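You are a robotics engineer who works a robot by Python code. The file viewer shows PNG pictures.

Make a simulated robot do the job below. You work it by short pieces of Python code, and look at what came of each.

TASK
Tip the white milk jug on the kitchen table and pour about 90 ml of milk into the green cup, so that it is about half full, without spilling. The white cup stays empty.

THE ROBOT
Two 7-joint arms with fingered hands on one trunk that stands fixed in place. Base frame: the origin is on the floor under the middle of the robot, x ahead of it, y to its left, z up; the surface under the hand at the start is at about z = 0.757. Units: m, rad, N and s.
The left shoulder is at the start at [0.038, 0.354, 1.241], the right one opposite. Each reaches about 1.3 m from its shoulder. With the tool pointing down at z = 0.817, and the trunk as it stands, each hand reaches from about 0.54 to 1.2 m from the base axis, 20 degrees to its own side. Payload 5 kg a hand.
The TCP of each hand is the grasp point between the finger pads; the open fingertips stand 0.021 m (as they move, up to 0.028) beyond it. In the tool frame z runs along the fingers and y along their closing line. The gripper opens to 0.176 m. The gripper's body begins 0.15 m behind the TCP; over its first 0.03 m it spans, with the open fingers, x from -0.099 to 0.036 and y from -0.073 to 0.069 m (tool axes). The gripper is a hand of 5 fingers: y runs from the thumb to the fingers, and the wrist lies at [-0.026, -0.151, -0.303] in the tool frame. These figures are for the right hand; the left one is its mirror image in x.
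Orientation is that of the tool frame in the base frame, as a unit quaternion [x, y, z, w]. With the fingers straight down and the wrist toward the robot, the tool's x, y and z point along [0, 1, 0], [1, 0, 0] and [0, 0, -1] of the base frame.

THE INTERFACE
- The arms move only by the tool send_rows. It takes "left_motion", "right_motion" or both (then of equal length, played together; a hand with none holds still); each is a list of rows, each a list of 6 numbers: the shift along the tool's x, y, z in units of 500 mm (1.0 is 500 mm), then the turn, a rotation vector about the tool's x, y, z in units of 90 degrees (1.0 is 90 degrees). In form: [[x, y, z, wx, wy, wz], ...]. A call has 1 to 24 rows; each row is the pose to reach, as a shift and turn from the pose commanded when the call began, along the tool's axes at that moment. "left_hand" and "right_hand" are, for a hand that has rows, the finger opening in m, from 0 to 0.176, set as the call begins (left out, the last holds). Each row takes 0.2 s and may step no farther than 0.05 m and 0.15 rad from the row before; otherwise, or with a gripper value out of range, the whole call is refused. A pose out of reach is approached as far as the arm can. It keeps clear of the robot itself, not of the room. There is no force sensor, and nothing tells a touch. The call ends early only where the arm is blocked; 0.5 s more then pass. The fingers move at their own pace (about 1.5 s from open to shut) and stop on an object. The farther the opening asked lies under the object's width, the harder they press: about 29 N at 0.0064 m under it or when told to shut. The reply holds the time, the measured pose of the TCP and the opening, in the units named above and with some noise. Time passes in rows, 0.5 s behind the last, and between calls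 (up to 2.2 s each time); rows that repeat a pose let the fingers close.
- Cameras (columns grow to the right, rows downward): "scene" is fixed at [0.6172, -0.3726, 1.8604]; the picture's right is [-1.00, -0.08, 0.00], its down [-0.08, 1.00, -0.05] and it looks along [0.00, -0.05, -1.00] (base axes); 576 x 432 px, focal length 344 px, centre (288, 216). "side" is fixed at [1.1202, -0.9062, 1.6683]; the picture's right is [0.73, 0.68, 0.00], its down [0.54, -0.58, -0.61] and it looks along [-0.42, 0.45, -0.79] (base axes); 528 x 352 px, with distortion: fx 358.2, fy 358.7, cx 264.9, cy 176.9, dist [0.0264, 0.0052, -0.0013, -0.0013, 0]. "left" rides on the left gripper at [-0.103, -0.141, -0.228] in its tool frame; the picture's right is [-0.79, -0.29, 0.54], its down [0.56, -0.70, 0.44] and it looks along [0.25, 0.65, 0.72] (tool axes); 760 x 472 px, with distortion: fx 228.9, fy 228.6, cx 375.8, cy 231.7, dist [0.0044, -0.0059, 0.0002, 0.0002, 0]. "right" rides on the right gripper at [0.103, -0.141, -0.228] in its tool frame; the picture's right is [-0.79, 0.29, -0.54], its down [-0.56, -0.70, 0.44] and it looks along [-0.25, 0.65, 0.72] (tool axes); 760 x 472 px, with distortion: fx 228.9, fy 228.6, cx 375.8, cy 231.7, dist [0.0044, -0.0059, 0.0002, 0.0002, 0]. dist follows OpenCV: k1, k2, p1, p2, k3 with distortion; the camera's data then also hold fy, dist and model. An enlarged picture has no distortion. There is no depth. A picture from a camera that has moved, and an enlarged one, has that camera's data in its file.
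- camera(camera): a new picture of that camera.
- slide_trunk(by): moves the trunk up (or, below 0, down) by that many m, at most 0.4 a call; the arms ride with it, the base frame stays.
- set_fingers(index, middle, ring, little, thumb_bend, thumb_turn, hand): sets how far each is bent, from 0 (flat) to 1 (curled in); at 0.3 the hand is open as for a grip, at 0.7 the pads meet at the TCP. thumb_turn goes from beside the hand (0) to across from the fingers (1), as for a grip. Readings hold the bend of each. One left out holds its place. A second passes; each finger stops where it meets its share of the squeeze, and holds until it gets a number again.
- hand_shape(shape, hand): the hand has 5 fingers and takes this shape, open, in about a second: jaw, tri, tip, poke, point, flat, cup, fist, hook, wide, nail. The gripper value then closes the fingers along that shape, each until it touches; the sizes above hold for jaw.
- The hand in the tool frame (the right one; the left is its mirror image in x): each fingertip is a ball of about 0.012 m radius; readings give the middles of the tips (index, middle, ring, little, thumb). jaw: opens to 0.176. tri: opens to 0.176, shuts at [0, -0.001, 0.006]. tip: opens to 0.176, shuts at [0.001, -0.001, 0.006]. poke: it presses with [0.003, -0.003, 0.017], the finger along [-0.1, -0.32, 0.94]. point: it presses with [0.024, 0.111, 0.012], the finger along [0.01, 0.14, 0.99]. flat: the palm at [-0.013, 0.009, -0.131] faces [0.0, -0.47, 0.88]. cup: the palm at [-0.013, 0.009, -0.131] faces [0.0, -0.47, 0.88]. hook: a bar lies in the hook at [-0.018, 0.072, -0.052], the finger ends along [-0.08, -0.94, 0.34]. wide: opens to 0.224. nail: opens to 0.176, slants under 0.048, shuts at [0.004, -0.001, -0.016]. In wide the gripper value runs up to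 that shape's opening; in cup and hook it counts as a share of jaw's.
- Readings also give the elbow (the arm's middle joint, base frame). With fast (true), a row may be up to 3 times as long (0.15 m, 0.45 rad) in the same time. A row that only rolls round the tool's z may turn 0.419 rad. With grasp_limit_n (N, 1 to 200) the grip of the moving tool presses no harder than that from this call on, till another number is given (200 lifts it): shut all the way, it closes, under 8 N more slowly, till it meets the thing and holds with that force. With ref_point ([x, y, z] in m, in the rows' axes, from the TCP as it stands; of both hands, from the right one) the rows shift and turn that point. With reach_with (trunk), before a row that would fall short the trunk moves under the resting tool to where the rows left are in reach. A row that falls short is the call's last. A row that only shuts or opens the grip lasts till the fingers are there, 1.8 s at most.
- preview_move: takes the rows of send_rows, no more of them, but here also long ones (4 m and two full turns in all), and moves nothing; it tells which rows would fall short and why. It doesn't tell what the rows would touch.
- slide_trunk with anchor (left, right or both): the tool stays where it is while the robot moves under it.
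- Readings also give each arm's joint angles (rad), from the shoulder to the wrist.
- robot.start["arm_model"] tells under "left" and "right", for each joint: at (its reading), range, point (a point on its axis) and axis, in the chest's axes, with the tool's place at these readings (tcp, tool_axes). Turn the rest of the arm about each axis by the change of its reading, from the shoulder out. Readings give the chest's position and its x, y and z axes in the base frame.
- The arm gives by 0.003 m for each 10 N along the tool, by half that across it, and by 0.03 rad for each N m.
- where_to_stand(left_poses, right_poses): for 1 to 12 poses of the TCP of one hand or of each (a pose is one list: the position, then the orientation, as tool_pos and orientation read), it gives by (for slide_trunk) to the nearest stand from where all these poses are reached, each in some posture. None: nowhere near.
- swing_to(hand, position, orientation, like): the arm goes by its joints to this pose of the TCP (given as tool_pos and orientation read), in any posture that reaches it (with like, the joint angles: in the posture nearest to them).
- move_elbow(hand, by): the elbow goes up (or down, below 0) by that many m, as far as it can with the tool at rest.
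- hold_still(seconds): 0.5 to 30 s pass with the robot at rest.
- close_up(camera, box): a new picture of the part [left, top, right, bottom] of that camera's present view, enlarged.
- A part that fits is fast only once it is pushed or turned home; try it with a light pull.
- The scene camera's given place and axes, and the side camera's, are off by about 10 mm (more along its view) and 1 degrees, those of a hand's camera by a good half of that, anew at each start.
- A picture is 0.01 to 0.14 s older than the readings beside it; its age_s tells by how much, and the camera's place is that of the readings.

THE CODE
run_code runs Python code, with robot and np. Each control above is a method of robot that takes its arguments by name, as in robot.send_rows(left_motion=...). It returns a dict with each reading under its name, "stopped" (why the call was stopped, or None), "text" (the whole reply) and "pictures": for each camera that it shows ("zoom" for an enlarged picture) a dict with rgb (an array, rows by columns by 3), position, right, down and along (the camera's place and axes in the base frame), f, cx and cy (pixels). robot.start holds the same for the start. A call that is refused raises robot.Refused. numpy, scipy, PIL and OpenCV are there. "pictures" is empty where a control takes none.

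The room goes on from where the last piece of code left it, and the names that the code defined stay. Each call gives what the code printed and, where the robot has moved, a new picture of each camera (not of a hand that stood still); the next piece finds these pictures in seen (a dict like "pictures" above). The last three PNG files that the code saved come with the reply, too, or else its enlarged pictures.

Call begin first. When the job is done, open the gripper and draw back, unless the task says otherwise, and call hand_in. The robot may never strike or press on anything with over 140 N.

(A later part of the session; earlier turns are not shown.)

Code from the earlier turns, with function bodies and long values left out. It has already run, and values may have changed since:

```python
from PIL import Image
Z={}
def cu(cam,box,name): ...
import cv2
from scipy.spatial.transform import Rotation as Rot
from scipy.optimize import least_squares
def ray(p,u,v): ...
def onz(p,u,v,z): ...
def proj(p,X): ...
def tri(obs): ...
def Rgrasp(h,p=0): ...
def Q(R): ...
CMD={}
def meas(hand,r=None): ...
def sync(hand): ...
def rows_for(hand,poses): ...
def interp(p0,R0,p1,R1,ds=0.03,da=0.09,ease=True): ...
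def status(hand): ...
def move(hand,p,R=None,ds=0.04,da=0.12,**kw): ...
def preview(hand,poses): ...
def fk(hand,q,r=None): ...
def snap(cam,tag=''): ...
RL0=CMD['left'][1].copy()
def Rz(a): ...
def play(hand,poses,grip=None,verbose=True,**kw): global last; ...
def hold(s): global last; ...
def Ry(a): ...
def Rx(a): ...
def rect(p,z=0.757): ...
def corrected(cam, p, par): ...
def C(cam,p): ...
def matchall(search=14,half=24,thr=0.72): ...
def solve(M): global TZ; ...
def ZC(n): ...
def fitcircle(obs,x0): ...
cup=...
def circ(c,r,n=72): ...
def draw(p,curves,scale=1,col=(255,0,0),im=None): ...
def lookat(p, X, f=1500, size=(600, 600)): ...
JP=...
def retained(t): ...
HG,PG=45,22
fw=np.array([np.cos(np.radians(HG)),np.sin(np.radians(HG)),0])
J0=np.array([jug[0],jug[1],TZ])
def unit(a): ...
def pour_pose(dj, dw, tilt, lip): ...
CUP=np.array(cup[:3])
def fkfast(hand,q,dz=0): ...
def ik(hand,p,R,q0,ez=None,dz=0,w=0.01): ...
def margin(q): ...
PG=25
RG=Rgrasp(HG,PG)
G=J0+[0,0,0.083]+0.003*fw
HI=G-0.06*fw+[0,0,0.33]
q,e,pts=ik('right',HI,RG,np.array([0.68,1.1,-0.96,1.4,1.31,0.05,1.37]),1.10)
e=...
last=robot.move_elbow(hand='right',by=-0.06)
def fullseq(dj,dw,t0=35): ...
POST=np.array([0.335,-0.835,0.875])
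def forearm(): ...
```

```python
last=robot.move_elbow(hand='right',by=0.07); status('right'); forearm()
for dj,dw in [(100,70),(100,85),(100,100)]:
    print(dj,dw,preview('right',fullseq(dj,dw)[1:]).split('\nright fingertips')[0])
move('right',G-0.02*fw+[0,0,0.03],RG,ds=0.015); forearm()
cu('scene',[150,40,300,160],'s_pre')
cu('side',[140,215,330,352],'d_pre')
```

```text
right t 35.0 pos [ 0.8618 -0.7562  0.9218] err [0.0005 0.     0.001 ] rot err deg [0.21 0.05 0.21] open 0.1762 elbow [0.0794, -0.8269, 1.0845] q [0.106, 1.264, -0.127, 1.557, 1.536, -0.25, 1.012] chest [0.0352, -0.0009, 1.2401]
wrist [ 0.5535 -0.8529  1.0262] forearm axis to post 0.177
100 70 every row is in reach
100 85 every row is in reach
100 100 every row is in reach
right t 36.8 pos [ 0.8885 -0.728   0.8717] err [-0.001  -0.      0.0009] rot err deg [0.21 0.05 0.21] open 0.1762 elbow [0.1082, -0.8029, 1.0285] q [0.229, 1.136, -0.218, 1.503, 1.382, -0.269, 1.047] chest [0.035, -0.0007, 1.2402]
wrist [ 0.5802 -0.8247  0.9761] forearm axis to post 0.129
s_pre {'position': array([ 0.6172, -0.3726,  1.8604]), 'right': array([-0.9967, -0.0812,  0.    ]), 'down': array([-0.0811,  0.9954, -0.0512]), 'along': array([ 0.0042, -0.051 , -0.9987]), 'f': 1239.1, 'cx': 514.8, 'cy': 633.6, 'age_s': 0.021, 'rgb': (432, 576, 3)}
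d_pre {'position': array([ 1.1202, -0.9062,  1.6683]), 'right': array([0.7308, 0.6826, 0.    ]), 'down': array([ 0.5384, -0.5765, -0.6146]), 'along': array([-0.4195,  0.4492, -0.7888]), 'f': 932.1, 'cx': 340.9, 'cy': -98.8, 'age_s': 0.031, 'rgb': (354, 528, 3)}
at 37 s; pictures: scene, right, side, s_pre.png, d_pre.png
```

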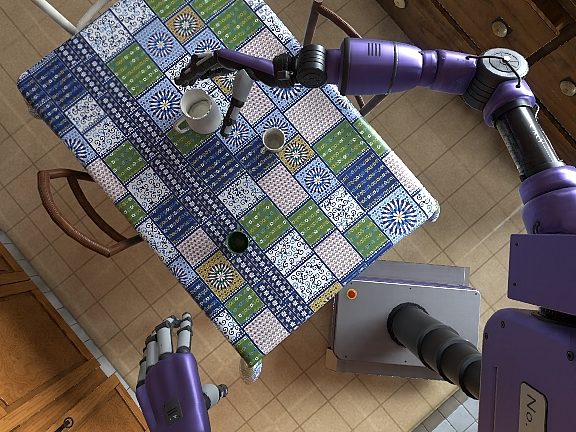

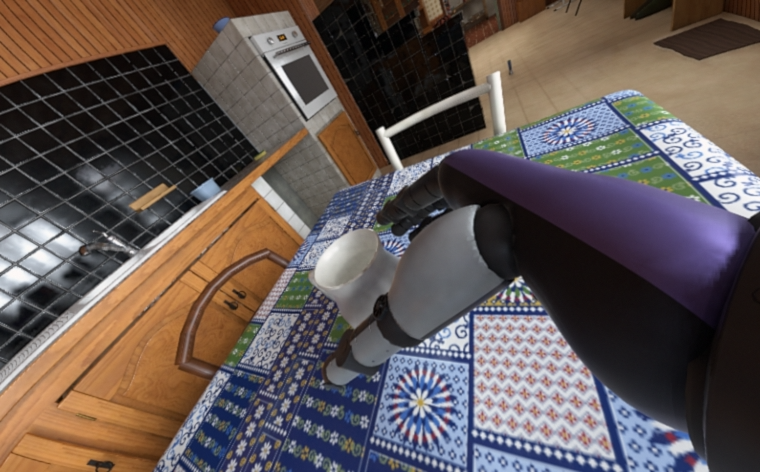

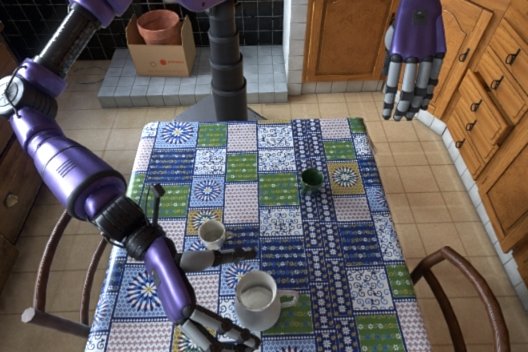

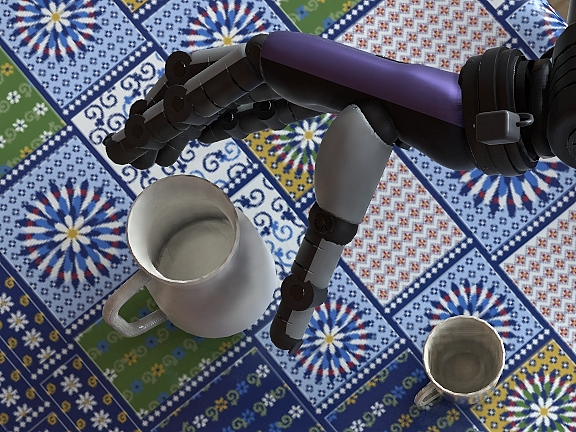

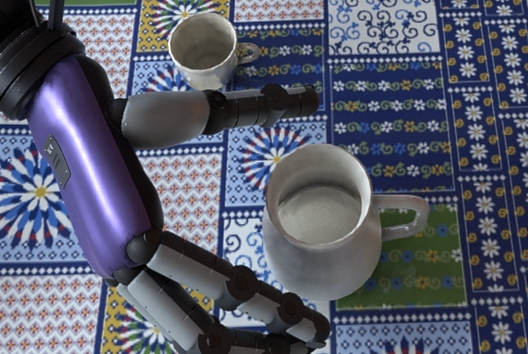

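```python
move('right',G+0.003*fw,RG,ds=0.008); forearm()
P=CMD['right']
play('right',[P]*3,grip=0.125)
print(np.array(last['right_fingertips']))
play('right',[P]*8,grip=0.0,grasp_limit_n=10)
print(np.array(last['right_fingertips']),last['right_bend'])
cu('scene',[150,40,300,160],'s_g')
cu('side',[170,235,330,352],'d_g')
```

```text
right t 39.0 pos [ 0.904  -0.7125  0.8401] err [-0.0018 -0.0008 -0.0007] rot err deg [0.19 0.11 0.17] open 0.1762 elbow [0.1267, -0.7873, 1.0062] q [0.284, 1.073, -0.271, 1.456, 1.347, -0.262, 1.025] chest [0.036, -0.0008, 1.2424]
wrist [ 0.5958 -0.809   0.9449] forearm axis to post 0.11
right t 40.6 pos [ 0.9039 -0.7125  0.8403] err [-0.0019 -0.0008 -0.0005] rot err deg [0.19 0.11 0.17] open 0.1252 elbow [0.1267, -0.7873, 1.0062] q [0.283, 1.073, -0.271, 1.456, 1.347, -0.262, 1.026] chest [0.0359, -0.0008, 1.2424]
[[ 0.0101  0.075   0.0081]
 [-0.019   0.0758  0.0077]
 [-0.0485  0.0759  0.0004]
 [-0.0742  0.0781 -0.0236]
 [-0.0001 -0.0758  0.0057]]
right t 43.8 pos [ 0.9041 -0.7126  0.8402] err [-0.0017 -0.0009 -0.0006] rot err deg [0.19 0.11 0.17] open 0.0952 elbow [0.1267, -0.7873, 1.0062] q [0.284, 1.073, -0.271, 1.456, 1.347, -0.262, 1.025] chest [0.0359, -0.0009, 1.2424]
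[[ 0.0107  0.059   0.0075]
 [-0.0191  0.0624  0.007 ]
 [-0.0477  0.0627  0.    ]
 [-0.0744  0.0592 -0.0208]
 [ 0.0004 -0.0604  0.0047]] [0.49, 0.48, 0.47, 0.51, 0.49, 1.0]
s_g {'position': array([ 0.6172, -0.3726,  1.8604]), 'right': array([-0.9967, -0.0812,  0.    ]), 'down': array([-0.0811,  0.9954, -0.0512]), 'along': array([ 0.0042, -0.051 , -0.9987]), 'f': 1239.1, 'cx': 514.8, 'cy': 633.6, 'age_s': 0.041, 'rgb': (432, 576, 3)}
d_g {'position': array([ 1.1202, -0.9062,  1.6683]), 'right': array([0.7308, 0.6826, 0.    ]), 'down': array([ 0.5384, -0.5765, -0.6146]), 'along': array([-0.4195,  0.4492, -0.7888]), 'f': 1092.3, 'cx': 308.9, 'cy': -176.5, 'age_s': 0.018, 'rgb': (354, 528, 3)}
at 44 s; pictures: scene, right, side, s_g.png, d_g.png
```

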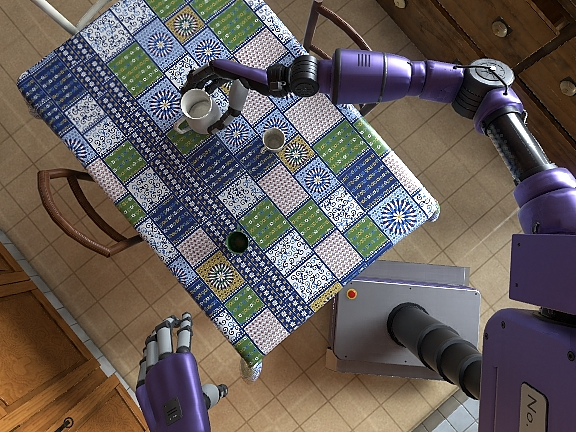

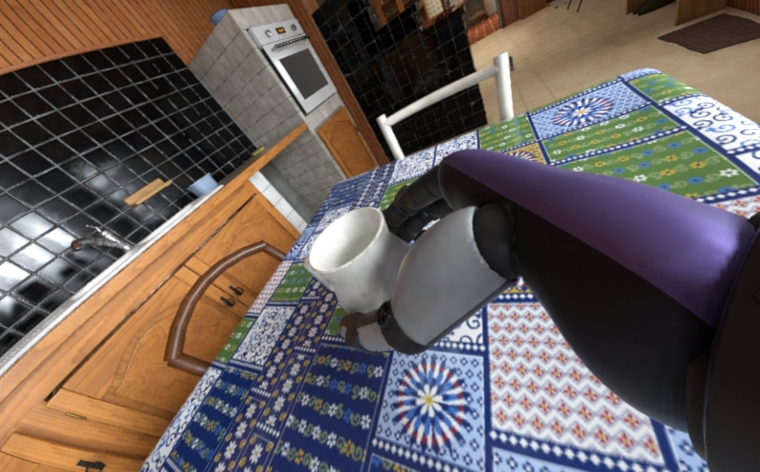

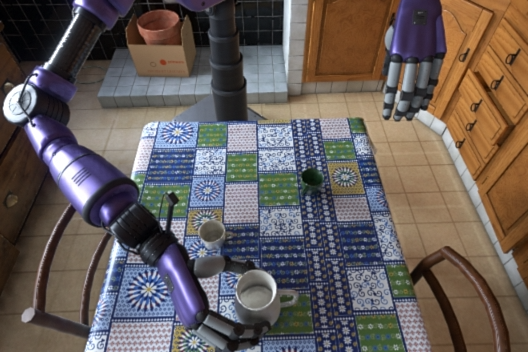

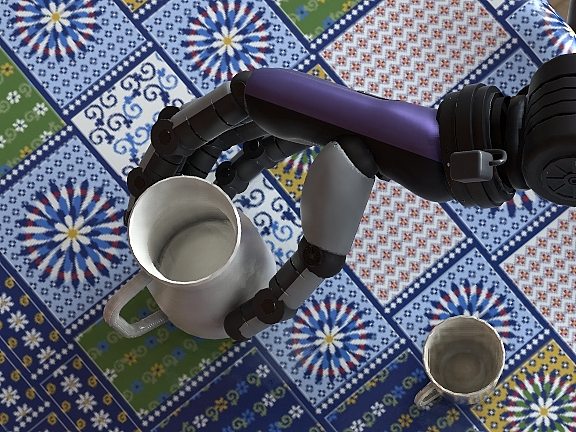

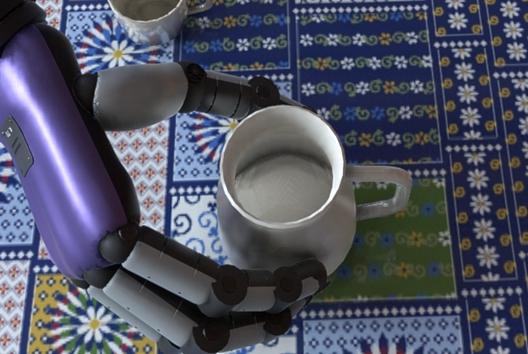

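```python
cu('right',[285,190,425,350],'r_h0')
play('right',[P]*6,grip=0.0,grasp_limit_n=200)
print(np.array(last['right_fingertips']),last['right_bend'])
cu('right',[285,190,425,350],'r_h1')
pg,Rg=meas('right'); GCMD=P
move('right',P[0]+[0,0,0.025],RG,ds=0.006)
hold(1.0)
print(np.array(last['right_fingertips']),last['right_bend'])
cu('right',[285,190,425,350],'r_h2')
```

```text
r_h0 {'position': array([ 0.6904, -0.7283,  1.0314]), 'right': array([-0.3769, -0.787 , -0.4885]), 'down': array([-0.3833,  0.6127, -0.6911]), 'along': array([ 0.8432, -0.0731, -0.5326]), 'f': 675.5, 'cx': 441.3, 'cy': 123.2, 'age_s': 0.018, 'rgb': (473, 760, 3)}
right t 45.1 pos [ 0.904  -0.7123  0.8401] err [-0.0018 -0.0006 -0.0007] rot err deg [-0.04 -0.16  0.25] open 0.0927 elbow [0.1267, -0.7873, 1.0062] q [0.283, 1.072, -0.271, 1.456, 1.347, -0.258, 1.023] chest [0.0359, -0.0008, 1.2424]
[[ 0.0107  0.059   0.0075]
 [-0.0202  0.0606  0.0065]
 [-0.0482  0.0617  0.0002]
 [-0.0741  0.0569 -0.0216]
 [-0.0004 -0.06    0.0048]] [0.49, 0.48, 0.48, 0.52, 0.5, 1.0]
r_h1 {'position': array([ 0.6905, -0.7283,  1.0301]), 'right': array([-0.3752, -0.7872, -0.4894]), 'down': array([-0.3816,  0.6124, -0.6924]), 'along': array([ 0.8447, -0.0731, -0.5301]), 'f': 675.5, 'cx': 441.3, 'cy': 123.2, 'age_s': 0.016, 'rgb': (473, 760, 3)}
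right t 46.9 pos [ 0.9047 -0.7134  0.8657] err [-0.0011 -0.0017 -0.0001] rot err deg [0.15 0.2  0.2 ] open 0.0928 elbow [0.1256, -0.7955, 1.0178] q [0.283, 1.091, -0.246, 1.485, 1.299, -0.293, 1.093] chest [0.0363, -0.0012, 1.2424]
[[ 0.0107  0.059   0.0075]
 [-0.0202  0.0606  0.0065]
 [-0.0486  0.0627  0.0006]
 [-0.0741  0.0569 -0.0216]
 [-0.0008 -0.0606  0.005 ]] [0.49, 0.48, 0.48, 0.52, 0.5, 1.0]
r_h2 {'position': array([ 0.6914, -0.7289,  1.0552]), 'right': array([-0.3779, -0.7859, -0.4896]), 'down': array([-0.3828,  0.614 , -0.6903]), 'along': array([ 0.843 , -0.0733, -0.5329]), 'f': 675.5, 'cx': 441.3, 'cy': 123.2, 'age_s': 0.044, 'rgb': (473, 760, 3)}
at 48 s; pictures: scene, right, side, r_h0.png, r_h1.png, r_h2.png
```

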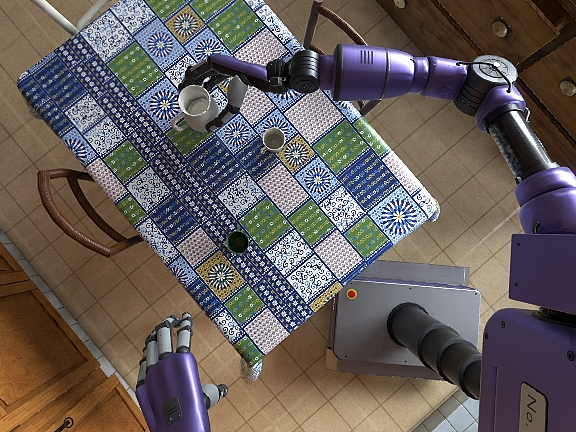

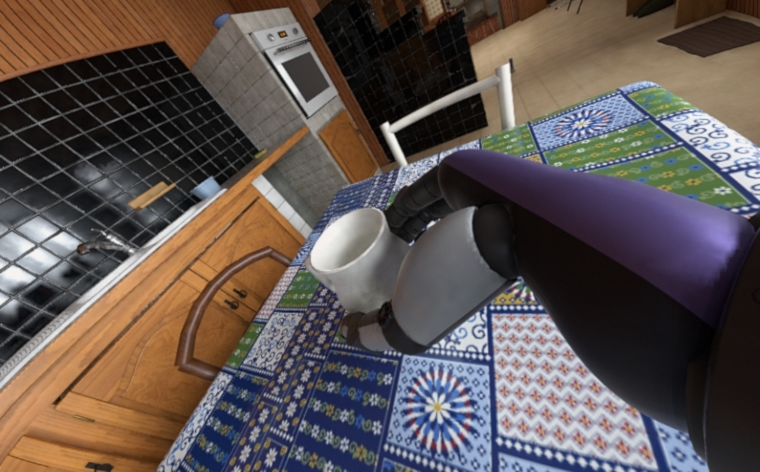

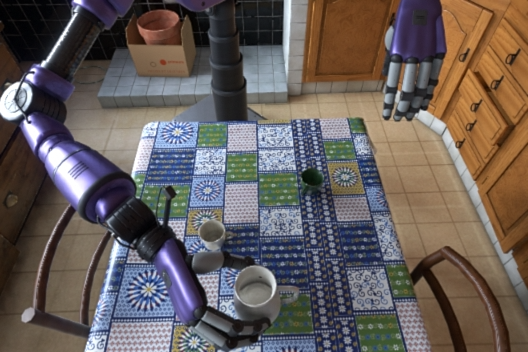

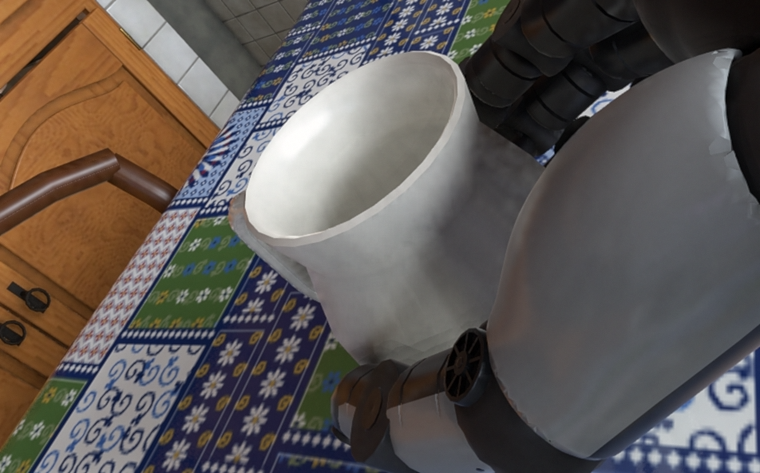

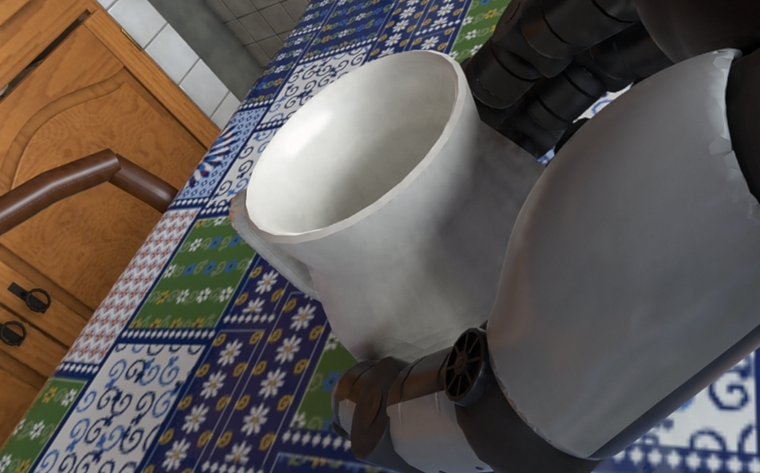

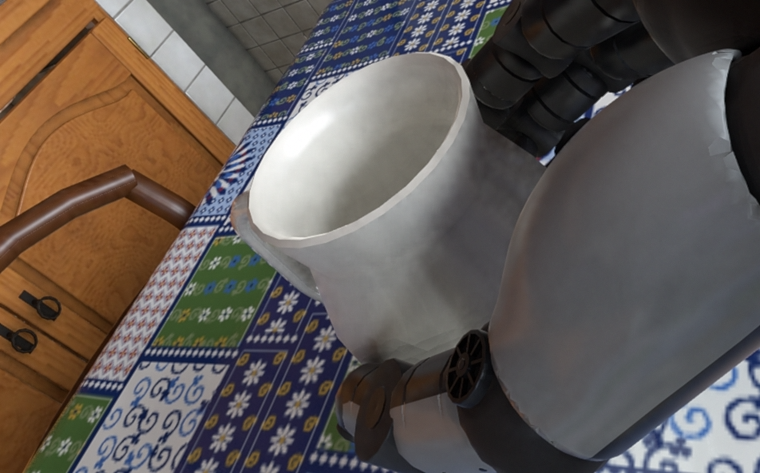

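```python
hold(10)
print(np.array(last['right_fingertips']),last['right_opening'])
TJ=(Rg.T@(J0-pg),Rg.T.copy())
def jugpose(r=None):
    p,R=meas('right',r); return p+R@TJ[0],R@TJ[1]
def jugcurves(o,Rj,rings=None):
    return [circ([0,0,h],r)@Rj.T+o for h,r in (JP if rings is None else rings)]
def zoomat(cam,X,half,name=None,upright=False):
    p=robot.camera(camera=cam)['pictures'][cam]
    uv=proj(C(cam,p),X)[0]; H,W=p['rgb'].shape[:2]; hw=half*W/H
    box=[int(max(0,uv[0]-hw)),int(max(0,uv[1]-half)),int(min(W,uv[0]+hw)),int(min(H,uv[1]+half))]
    z=robot.close_up(camera=cam,box=box)['pictures']['zoom']
    if name: Z[name]=z
    return C(cam,z)
p3=robot.close_up(camera='right',box=[285,190,425,350])['pictures']['zoom']; Z['r_h3']=p3
a=Z['r_h2']['rgb'].copy(); a[...,0]=p3['rgb'][...,0]
o,Rj=jugpose()
im1=draw(C('right',p3),jugcurves(o,Rj,JP[-1:]))
Image.fromarray(np.vstack([a,im1])).save('o.png')
ims=[]
for cam in ['scene','side']:
    z=zoomat(cam,o+Rj@[0,0,0.1],40); ims.append(cv2.copyMakeBorder(draw(z,jugcurves(o,Rj,JP[[2,-1]])),0,432-z['rgb'].shape[0],0,0,0))
Image.fromarray(np.hstack(ims)).save('o2.png')
```

```text
[[ 0.0096  0.0588  0.0074]
 [-0.0202  0.0606  0.0065]
 [-0.0487  0.0623 -0.0001]
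 [-0.0741  0.0569 -0.0216]
 [ 0.0002 -0.0598  0.0055]] 0.0918
at 58 s; pictures: scene, side, o.png, o2.png
```

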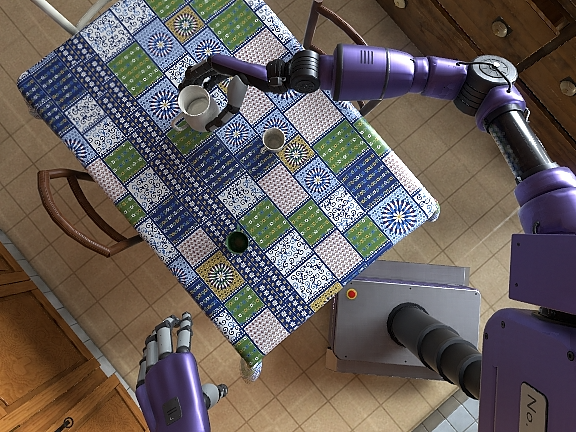

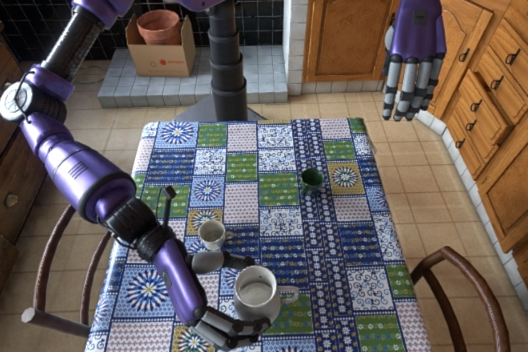

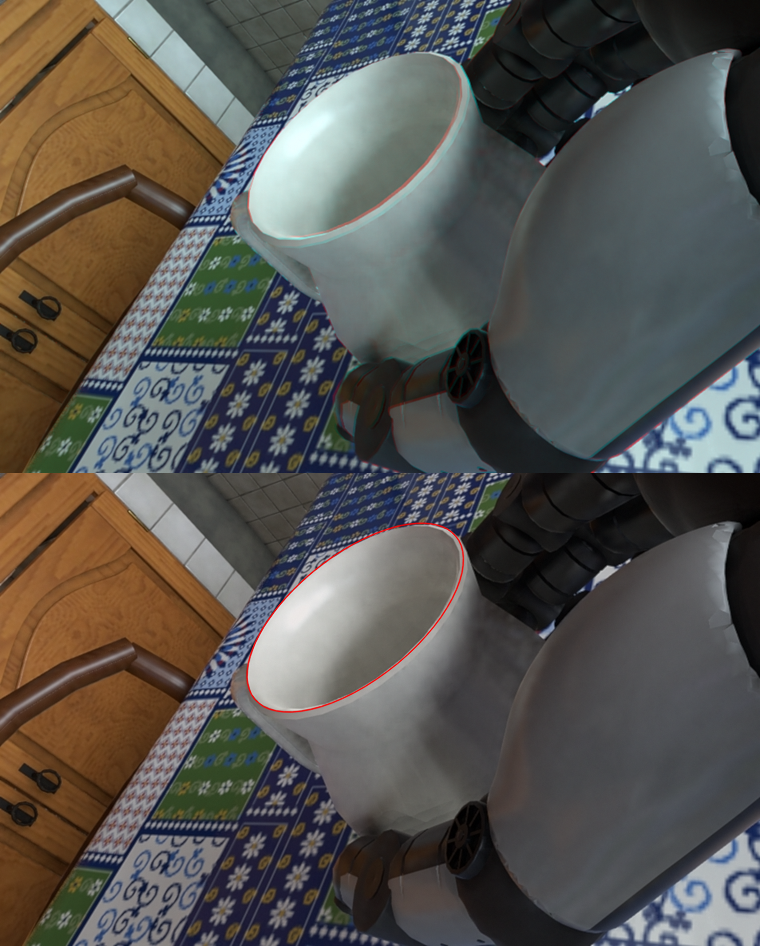

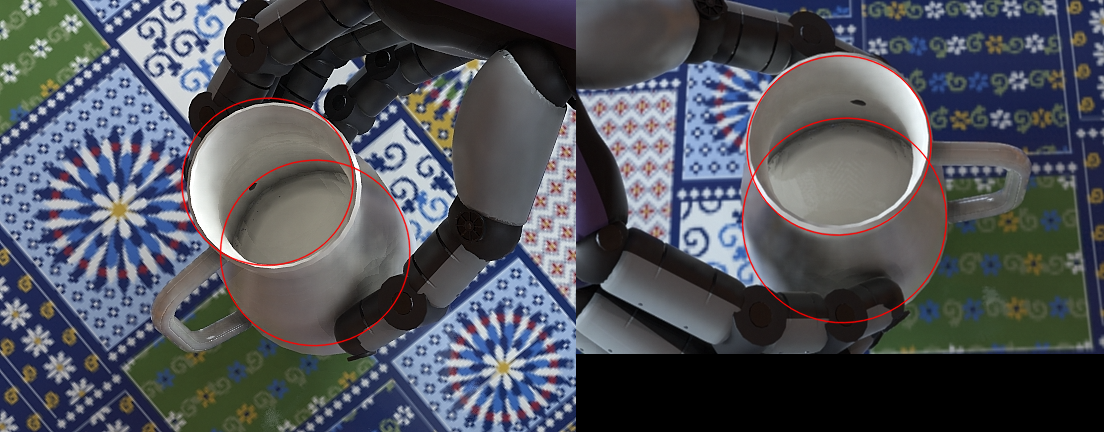

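```python
move('left',[0.87,-0.10,0.97],Rz(-55)@RL0)
DJ,DW=100,84
seq=[(CMD['right'][0]+[0,0,0.09],RG)]+[pour_pose(DJ,DW,t,CUP-0.012*unit(DW)+[0,0,hz]) for t,hz in [(35,0.15),(55,0.07),(70,0.02),(78,0.015),(86,0.015)]]
txt=preview('right',seq); print(txt)
if txt.startswith('every'):
    move('right',*seq[0],ds=0.015)
    move('right',*seq[1],ds=0.025,da=0.06)
    print(np.array(last['right_fingertips']))
```

```text
left t 59.2 pos [ 0.8667 -0.1043  0.9682] err [-0.0033 -0.0043 -0.0018] rot err deg [-0.13  0.27 -0.26] open 0.1757 elbow [0.5351, 0.4209, 1.2509] q [1.656, 0.209, -1.499, 1.281, 1.48, -0.998, 0.126] chest [0.0361, 0.0005, 1.2397]
every row is in reach
right fingertips at the last pose, as now bent (base frame): [[0.795, -0.413, 0.911], [0.783, -0.439, 0.918], [0.767, -0.46, 0.928], [0.738, -0.473, 0.94], [0.722, -0.406, 0.817]]
right t 61.4 pos [ 0.9059 -0.7119  0.9553] err [ 0.0001 -0.0002 -0.0005] rot err deg [0.04 0.22 0.1 ] open 0.0917 elbow [0.1237, -0.8092, 1.0518] q [0.304, 1.159, -0.171, 1.578, 1.215, -0.414, 1.248] chest [0.0362, 0.0004, 1.2396]
right t 66.7 pos [ 0.7521 -0.4144  0.9367] err [-0.0003 -0.001   0.0002] rot err deg [-0.02  0.17  0.07] open 0.0912 elbow [0.1209, -0.6207, 0.8289] q [0.185, 0.597, -0.344, 2.377, -0.417, -1.356, 1.581] chest [0.0356, 0.0003, 1.2411]
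[[ 0.0103  0.0577  0.0067]
 [-0.0199  0.0599  0.0066]
 [-0.0481  0.0608  0.0001]
 [-0.0741  0.0569 -0.0216]
 [ 0.0001 -0.061   0.0051]]
at 67 s; pictures: scene, right, left, side
```

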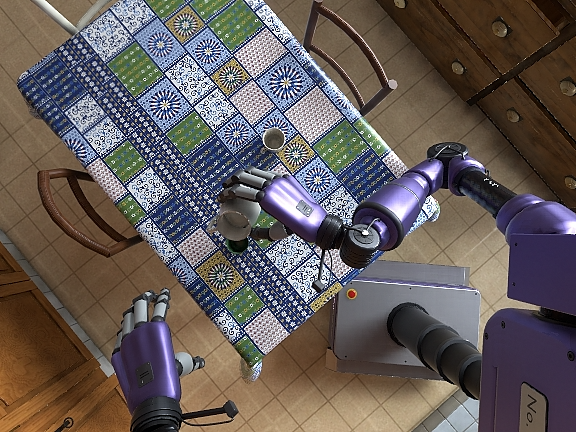

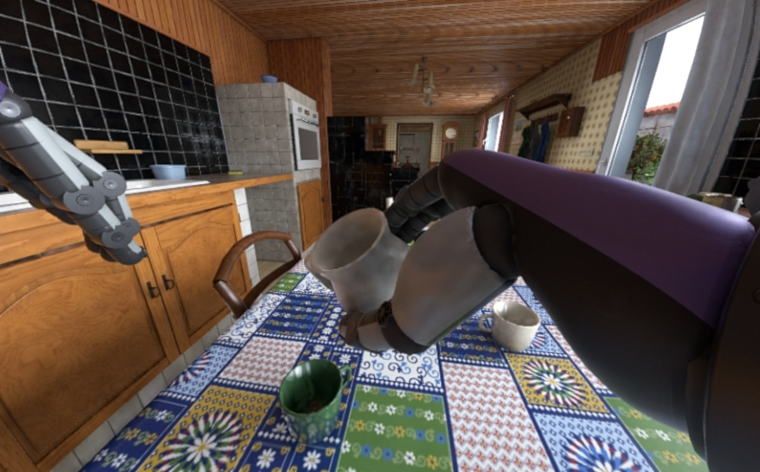

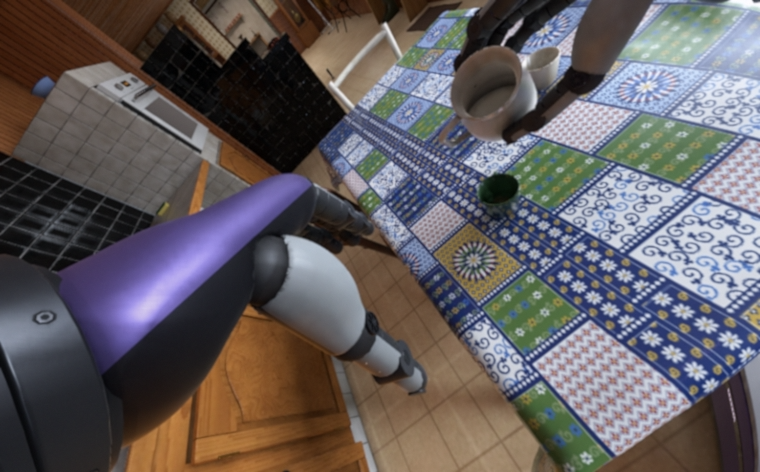

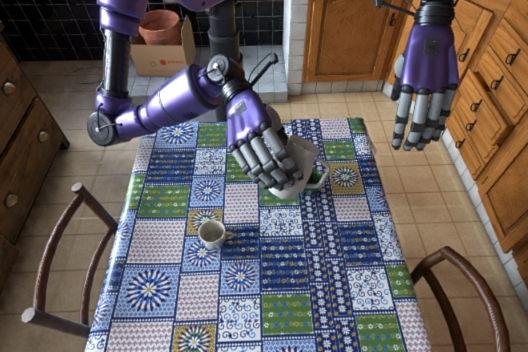

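```python
last=robot.move_elbow(hand='right',by=0.08); print(last['stopped']); status('right')
last=robot.slide_trunk(by=0.10,anchor='both'); print(last['stopped']); status('right'); status('left')
print(last['text'][-700:])
```

```text
None
right t 67.9 pos [ 0.752  -0.4126  0.9354] err [-0.0004  0.0008 -0.0011] rot err deg [-0.03  0.02 -0.06] open 0.0912 elbow [0.1594, -0.7069, 0.9106] q [0.335, 0.826, -0.578, 2.375, -0.384, -1.464, 1.845] chest [0.0357, 0.0003, 1.2413]
None
right t 70.2 pos [ 0.7518 -0.413   0.9353] err [-0.0006  0.0004 -0.0012] rot err deg [0.2  0.11 0.22] open 0.0912 elbow [0.1213, -0.7015, 0.9936] q [0.208, 0.81, -0.646, 2.234, -0.529, -1.328, 1.983] chest [0.0274, -0.0014, 1.3394]
left t 70.2 pos [ 0.8683 -0.1024  0.9684] err [-0.0017 -0.0024 -0.0016] rot err deg [-0.46 -0.2  -0.12] open 0.1757 elbow [0.5195, 0.4179, 1.2973] q [1.517, 0.204, -1.559, 1.25, 1.419, -0.883, 0.108] chest [0.0274, -0.0014, 1.3394]
 [1.517, 0.204, -1.559, 1.25, 1.419, -0.883, 0.108]
left_elbow: [0.5195, 0.4179, 1.2973]
right_tool_pos: [0.7518, -0.413, 0.9353]
right_orientation: [0.834, 0.356, 0.407, 0.106]
right_opening: 0.0912
right_shape: jaw
right_bend: [0.49, 0.48, 0.48, 0.52, 0.5, 1.0]
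right_fingertips: [[0.0103, 0.0577, 0.0067], [-0.0193, 0.0602, 0.0063], [-0.0481, 0.0608, 0.0001], [-0.0741, 0.0569, -0.0216], [-0.0007, -0.0608, 0.0061]]
right_joint angles: [0.208, 0.81, -0.646, 2.234, -0.529, -1.328, 1.983]
right_elbow: [0.1213, -0.7015, 0.9936]
trunk travel left (down, up): [-0.5, 0.301]
chest position: [0.0274, -0.0014, 1.3394]
chest axes: [[0.999, 0.0001, -0.0449], [0.0, 1.0, 0.0002], [0.0449, -0.0002, 0.999]]
at 70 s; pictures: scene, side
```

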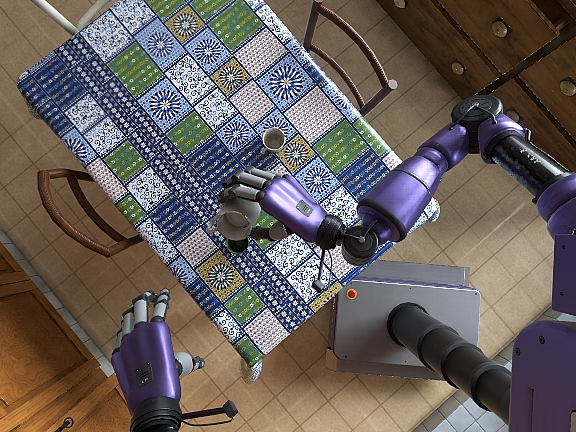

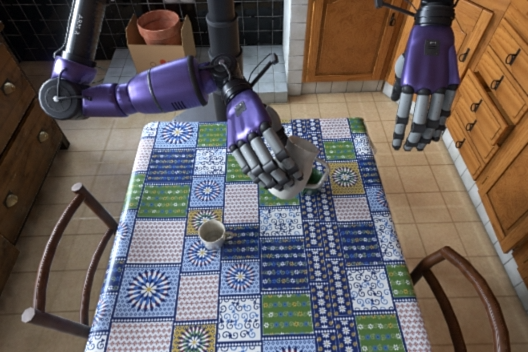

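```python
def PP(t,hz,back=0.012,side=0.0): return pour_pose(DJ,DW,t,CUP-back*unit(DW)+side*unit(DW+90)+[0,0,hz])
print(preview('right',[PP(56,0.065),PP(70,0.02),PP(78,0.015),PP(86,0.015)]).split('\n')[0])
move('right',*PP(56,0.065),ds=0.012,da=0.04)
hold(1)
def views(name='o.png',over=True):
    o,Rj=jugpose(); lip=o+Rj@(0.044*unit(DJ)+[0,0,0.149]); ims=[]
    for cam,half,f in [('left',75,1300),('right',120,900),('scene',40,2900),('side',40,2600)]:
        X=(lip+CUP)/2+[0,0,0.01]
        z=zoomat(cam,X,half,cam[0].replace('s','s' if cam=='scene' else 'd')+'_now'); q=lookat(z,X,f,(560,560))
        ims.append(draw(q,jugcurves(o,Rj,JP[-1:])+[circ(CUP,cup[3])]) if over else q['rgb'])
        Z[cam+'_q']=q
    Image.fromarray(np.vstack([np.hstack(ims[:2]),np.hstack(ims[2:])])).save(name)
views()
```

```text
every row is in reach
right t 73.4 pos [ 0.7517 -0.4204  0.8791] err [-0.     -0.0007 -0.0002] rot err deg [0.33 0.12 0.21] open 0.0912 elbow [0.1299, -0.681, 0.9793] q [0.237, 0.77, -0.801, 2.11, -0.764, -1.368, 1.803] chest [0.0271, 0.0003, 1.3417]
at 74 s; pictures: scene, right, side, o.png
```

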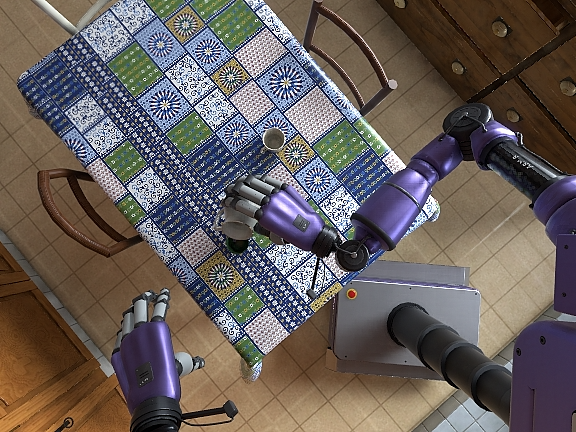

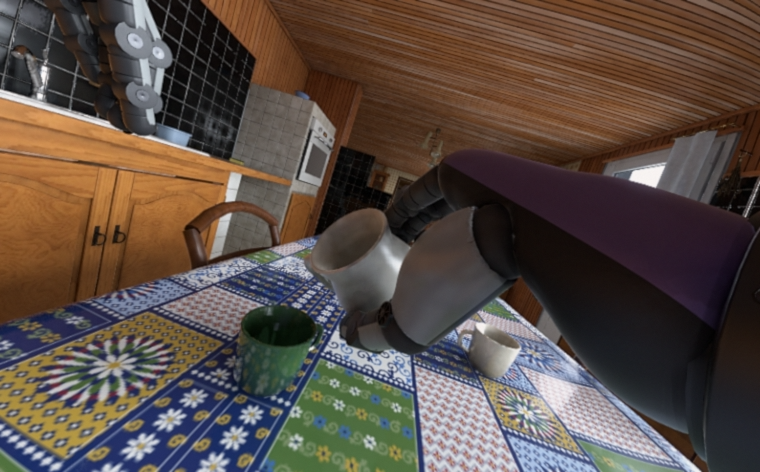

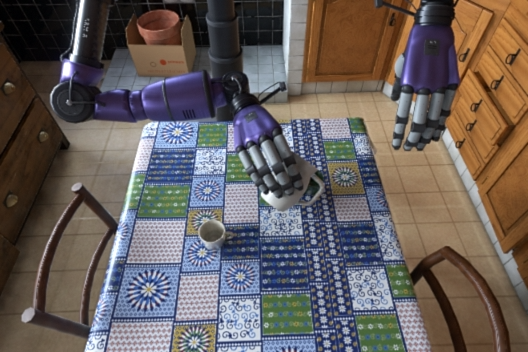

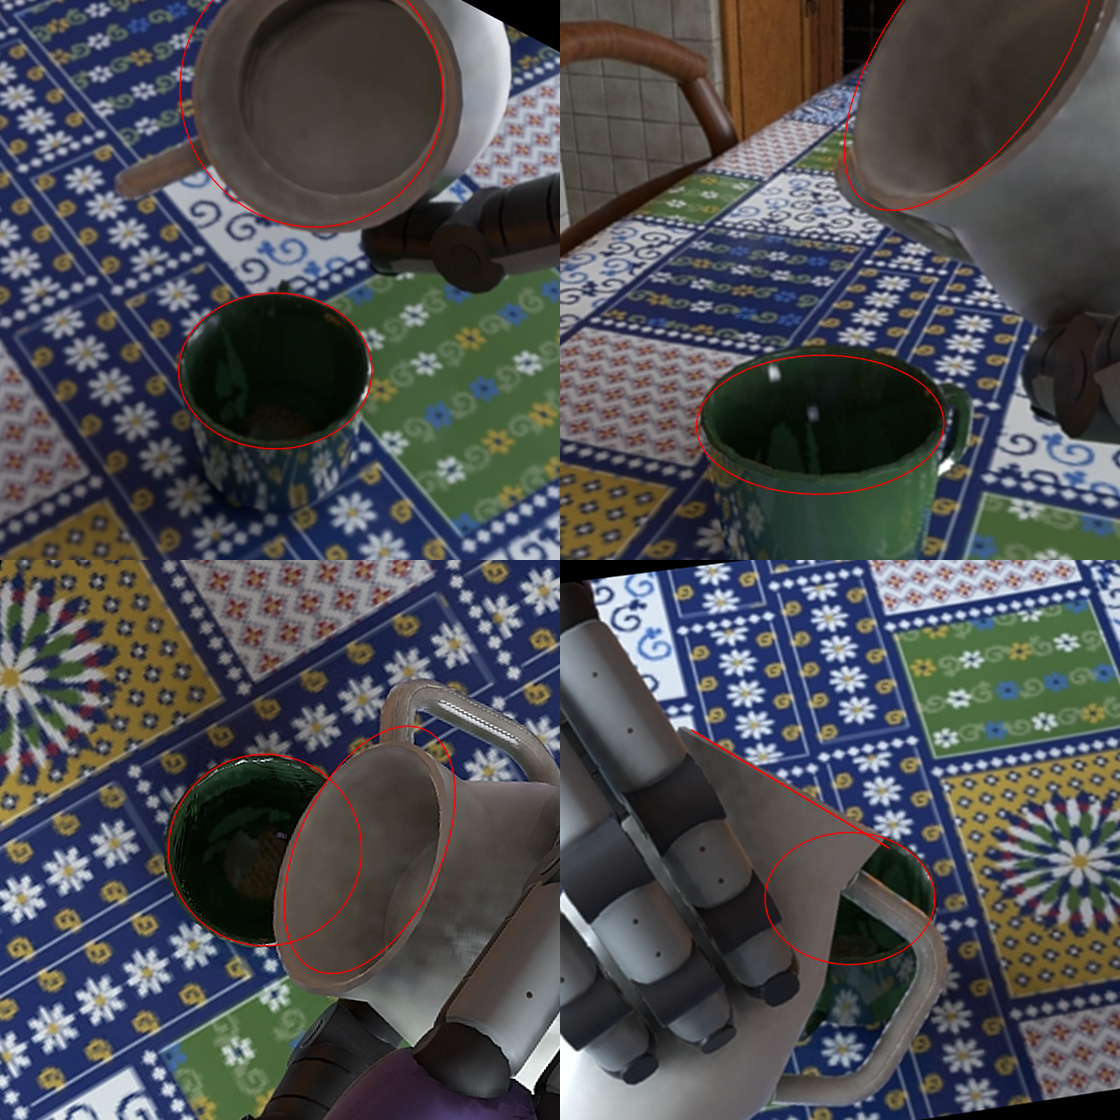

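```python
from scipy.spatial import cKDTree
def fitrim(obs,prior=1.0):
    o,Rj=jugpose(); c0=o+Rj@[0,0,0.149]
    def geom(x):
        R=Rj@Rot.from_rotvec([x[3],x[4],0]).as_matrix(); return c0+x[:3],R
    def res(x):
        c,R=geom(x); cv=circ([0,0,0],x[5],720)@R.T+c; r=[]
        for p,ps in obs:
            uv=proj(p,cv); d,_=cKDTree(uv).query(ps); r+=list(d*np.linalg.norm(c-p['position'])/p['f']*1000)
        return r+[x[3]/0.05*prior,x[4]/0.05*prior,(x[5]-0.0445)/0.001]
    s=least_squares(res,[0,0,0,0,0,0.0445],x_scale=0.001,diff_step=None)
    print('shift',s.x[:3],'rot',np.degrees(s.x[3:5]),'r',s.x[5],'res',np.round(s.fun,1))
    return geom(s.x)
c,Rn=fitrim([(Z['left_q'],[(195,100),(215,180),(270,220),(330,228),(400,205),(450,150),(462,90),(440,20),(215,15)]),
 (Z['scene_q'],[(273,380),(290,425),(320,435),(375,410),(425,330),(446,260),(440,210),(400,182),(350,200),(300,270)]),
 (Z['side_q'],[(122,168),(328,285),(225,226)])])
TJ_old=TJ
p,R=meas('right'); TJ=(R.T@(c-Rn@[0,0,0.149]-p),R.T@Rn)
print('tilt',np.degrees(np.arccos(Rn[2,2])),'heading',np.degrees(np.arctan2(Rn[1,2],Rn[0,2])))
views()
```

```text
shift [-0.0055  0.0012 -0.    ] rot [-0.7954 -0.8158] r 0.045006733423529593 res [ 1.2  1.7  0.1  2.   2.4  0.9  0.2  0.2  0.1  1.6  2.4  1.2  0.5  1.1  0.2  0.4  1.6  0.1  0.4  1.4  3.2  0.3 -0.3 -0.3  0.5]
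tilt 56.95989635300987 heading 84.90093211641054
at 74 s; pictures: o.png
```

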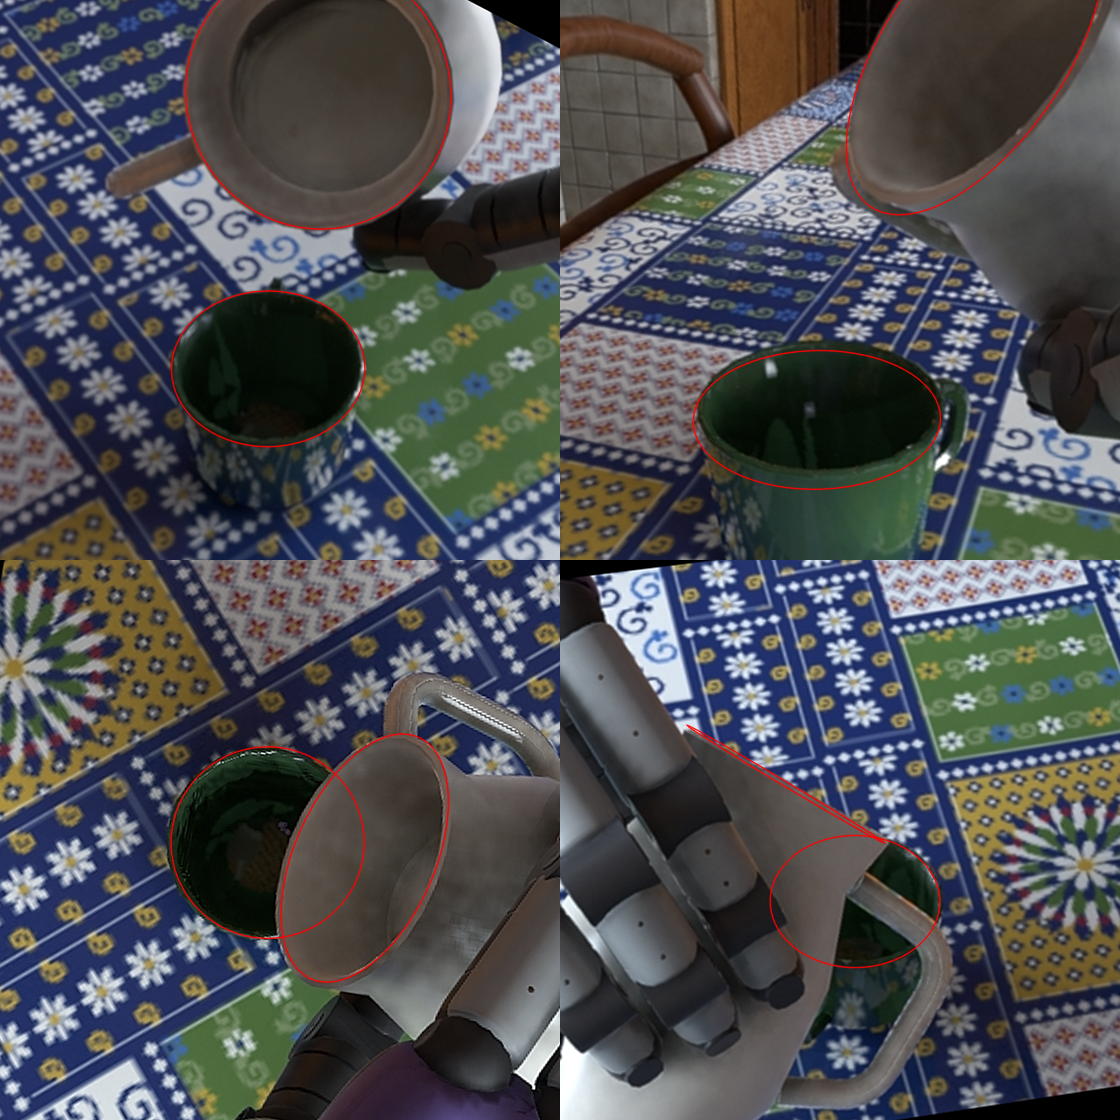

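```python
for t,hz in [(66,0.03),(72,0.02),(80,0.018)]:
    p,R=PP(t,hz)
    print(t,'thumb',p+R@[0,-0.061,0.005],'j1',p+R@[0,-0.08,-0.025],'j2',p+R@[0,-0.095,-0.065],'wrist',p+R@[-0.026,-0.151,-0.303],'cam',p+R@[0.103,-0.141,-0.228],'little',p+R@[-0.074,0.057,-0.02])
move('right',*PP(66,0.03),ds=0.008,da=0.025)
hold(1)
views(over=False)
```

```text
66 thumb [ 0.7273 -0.3963  0.8086] j1 [ 0.6957 -0.3812  0.8143] j2 [ 0.659  -0.3653  0.8294] wrist [ 0.4472 -0.307   0.9398] cam [ 0.5639 -0.2159  0.9185] little [ 0.7398 -0.5033  0.9005]
72 thumb [ 0.7269 -0.4001  0.8048] j1 [ 0.6953 -0.3845  0.8092] j2 [ 0.6588 -0.367   0.823 ] wrist [ 0.4482 -0.2974  0.929 ] cam [ 0.5647 -0.2091  0.8971] little [ 0.7404 -0.4969  0.9072]
80 thumb [ 0.7265 -0.404   0.8117] j1 [ 0.695  -0.3879  0.8143] j2 [ 0.6587 -0.3687  0.8261] wrist [ 0.4495 -0.2849  0.9245] cam [ 0.5654 -0.202   0.879 ] little [ 0.7416 -0.4858  0.9262]
right t 76.6 pos [ 0.7576 -0.4207  0.8585] err [ 0.0011 -0.0008  0.0015] rot err deg [ 0.25  0.15 -0.2 ] open 0.0906 elbow [0.1444, -0.6658, 0.9685] q [0.271, 0.731, -0.867, 2.033, -0.853, -1.398, 1.71] chest [0.0271, 0.0003, 1.342]
at 78 s; pictures: scene, right, side, o.png
```

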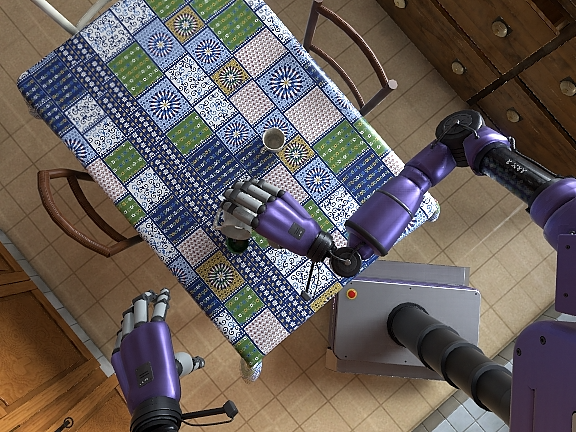

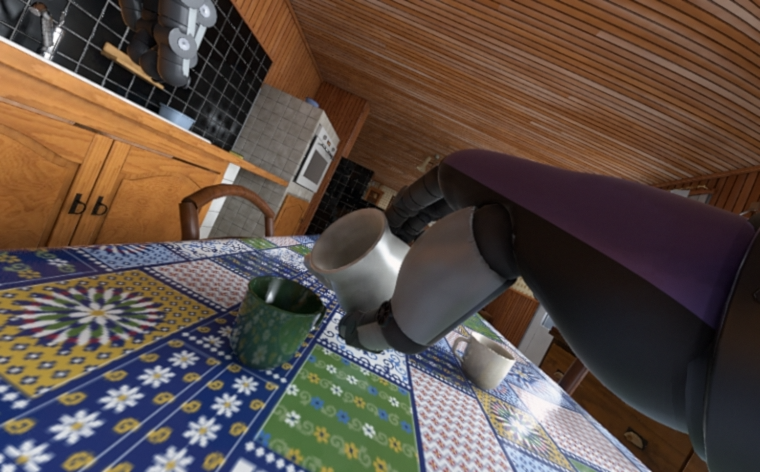

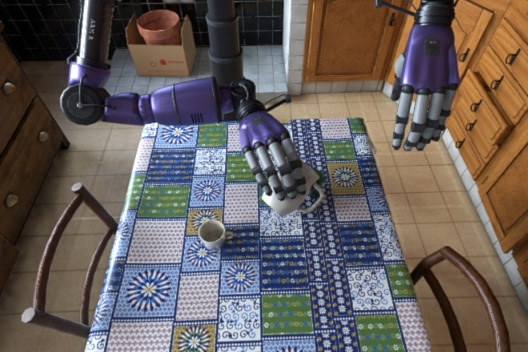

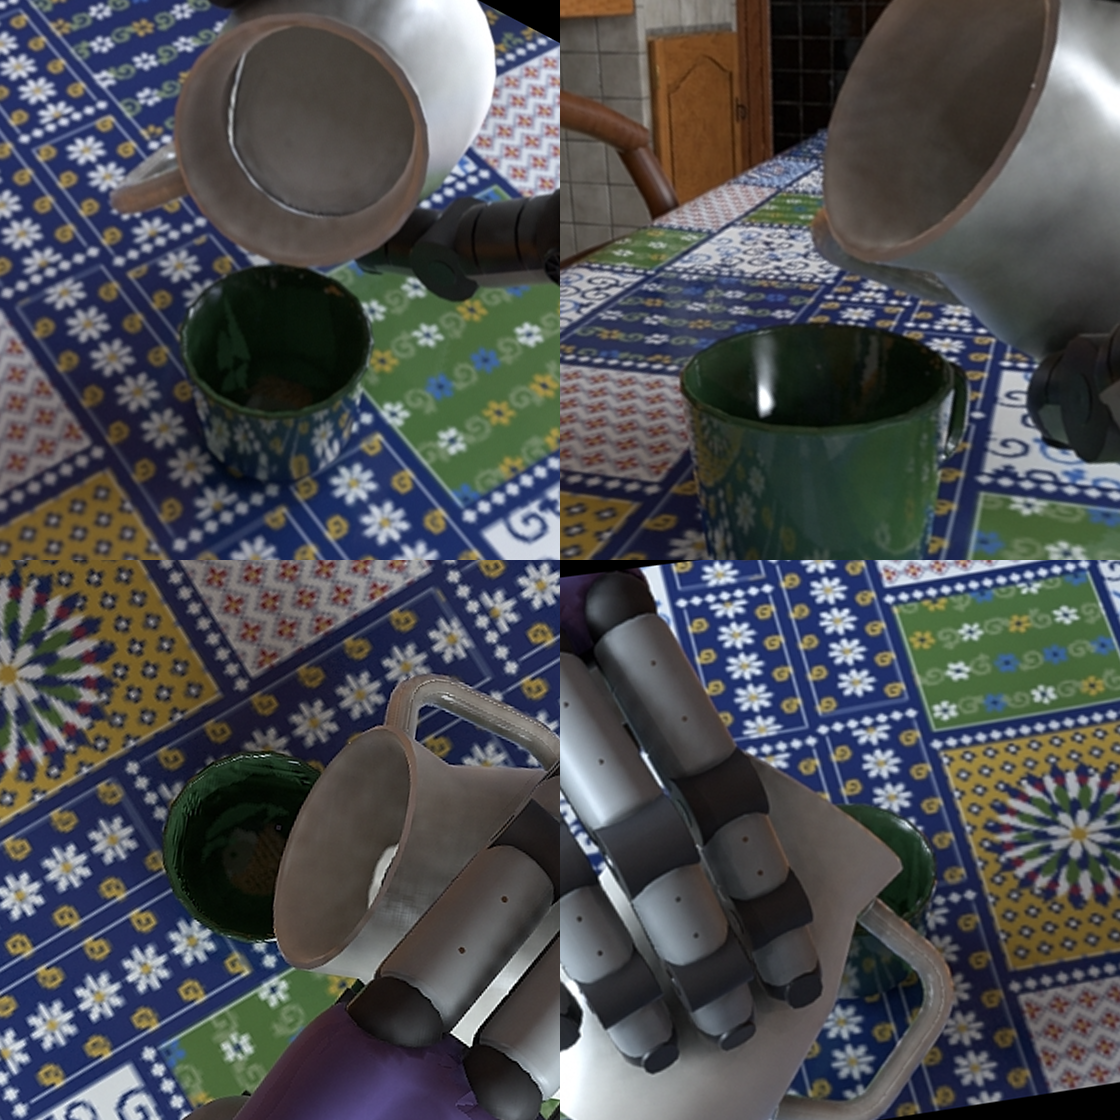

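```python
TILT=66; HZ=0.03; BACK=0.012
def tilt_to(t,hz=None,back=None,rate=0.4):
    global TILT,HZ,BACK
    hz=HZ if hz is None else hz; back=BACK if back is None else back
    n=max(1,int(np.ceil(max(abs(t-TILT)/rate,abs(hz-HZ)/0.003))))
    poses=[PP(TILT+(t-TILT)*i/n,HZ+(hz-HZ)*i/n,BACK+(back-BACK)*i/n) for i in range(1,n+1)]
    ok=play('right',poses,verbose=False); TILT,HZ,BACK=t,hz,back
    o,Rj=jugpose(); lip=o+Rj@(0.044*unit(DJ)+[0,0,0.149])
    print('t',last['time_s'],'tilt cmd',t,'meas',np.degrees(np.arccos(Rj[2,2])).round(2),'lip-cup',(lip-CUP).round(4),'open',last['right_opening'],'elbow z',last['right_elbow'][2]); return ok
def pair():
    X=CUP+[0,0,0.0]
    a=lookat(zoomat('left',X,55),X,1900,(500,560)); b=lookat(zoomat('right',X+[0,0,0.015],75),X+[0,0,0.015],1000,(500,560))
    return a,b
def strip(prs,name='o.png'):
    Image.fromarray(np.hstack([np.vstack([a['rgb'],b['rgb']]) for a,b in prs])).save(name)
tilt_to(68,0.022,0.011); hold(1); A=[pair()]
tilt_to(70,0.018); hold(1); A.append(pair())
strip(A)
```

```text
t 79.4 tilt cmd 68 meas 67.85 lip-cup [-0.0005 -0.0126  0.0219] open 0.0906 elbow z 0.9657
t 82.2 tilt cmd 70 meas 70.02 lip-cup [-0.0009 -0.0106  0.0175] open 0.0906 elbow z 0.9623
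at 83 s; pictures: scene, right, side, o.png
```

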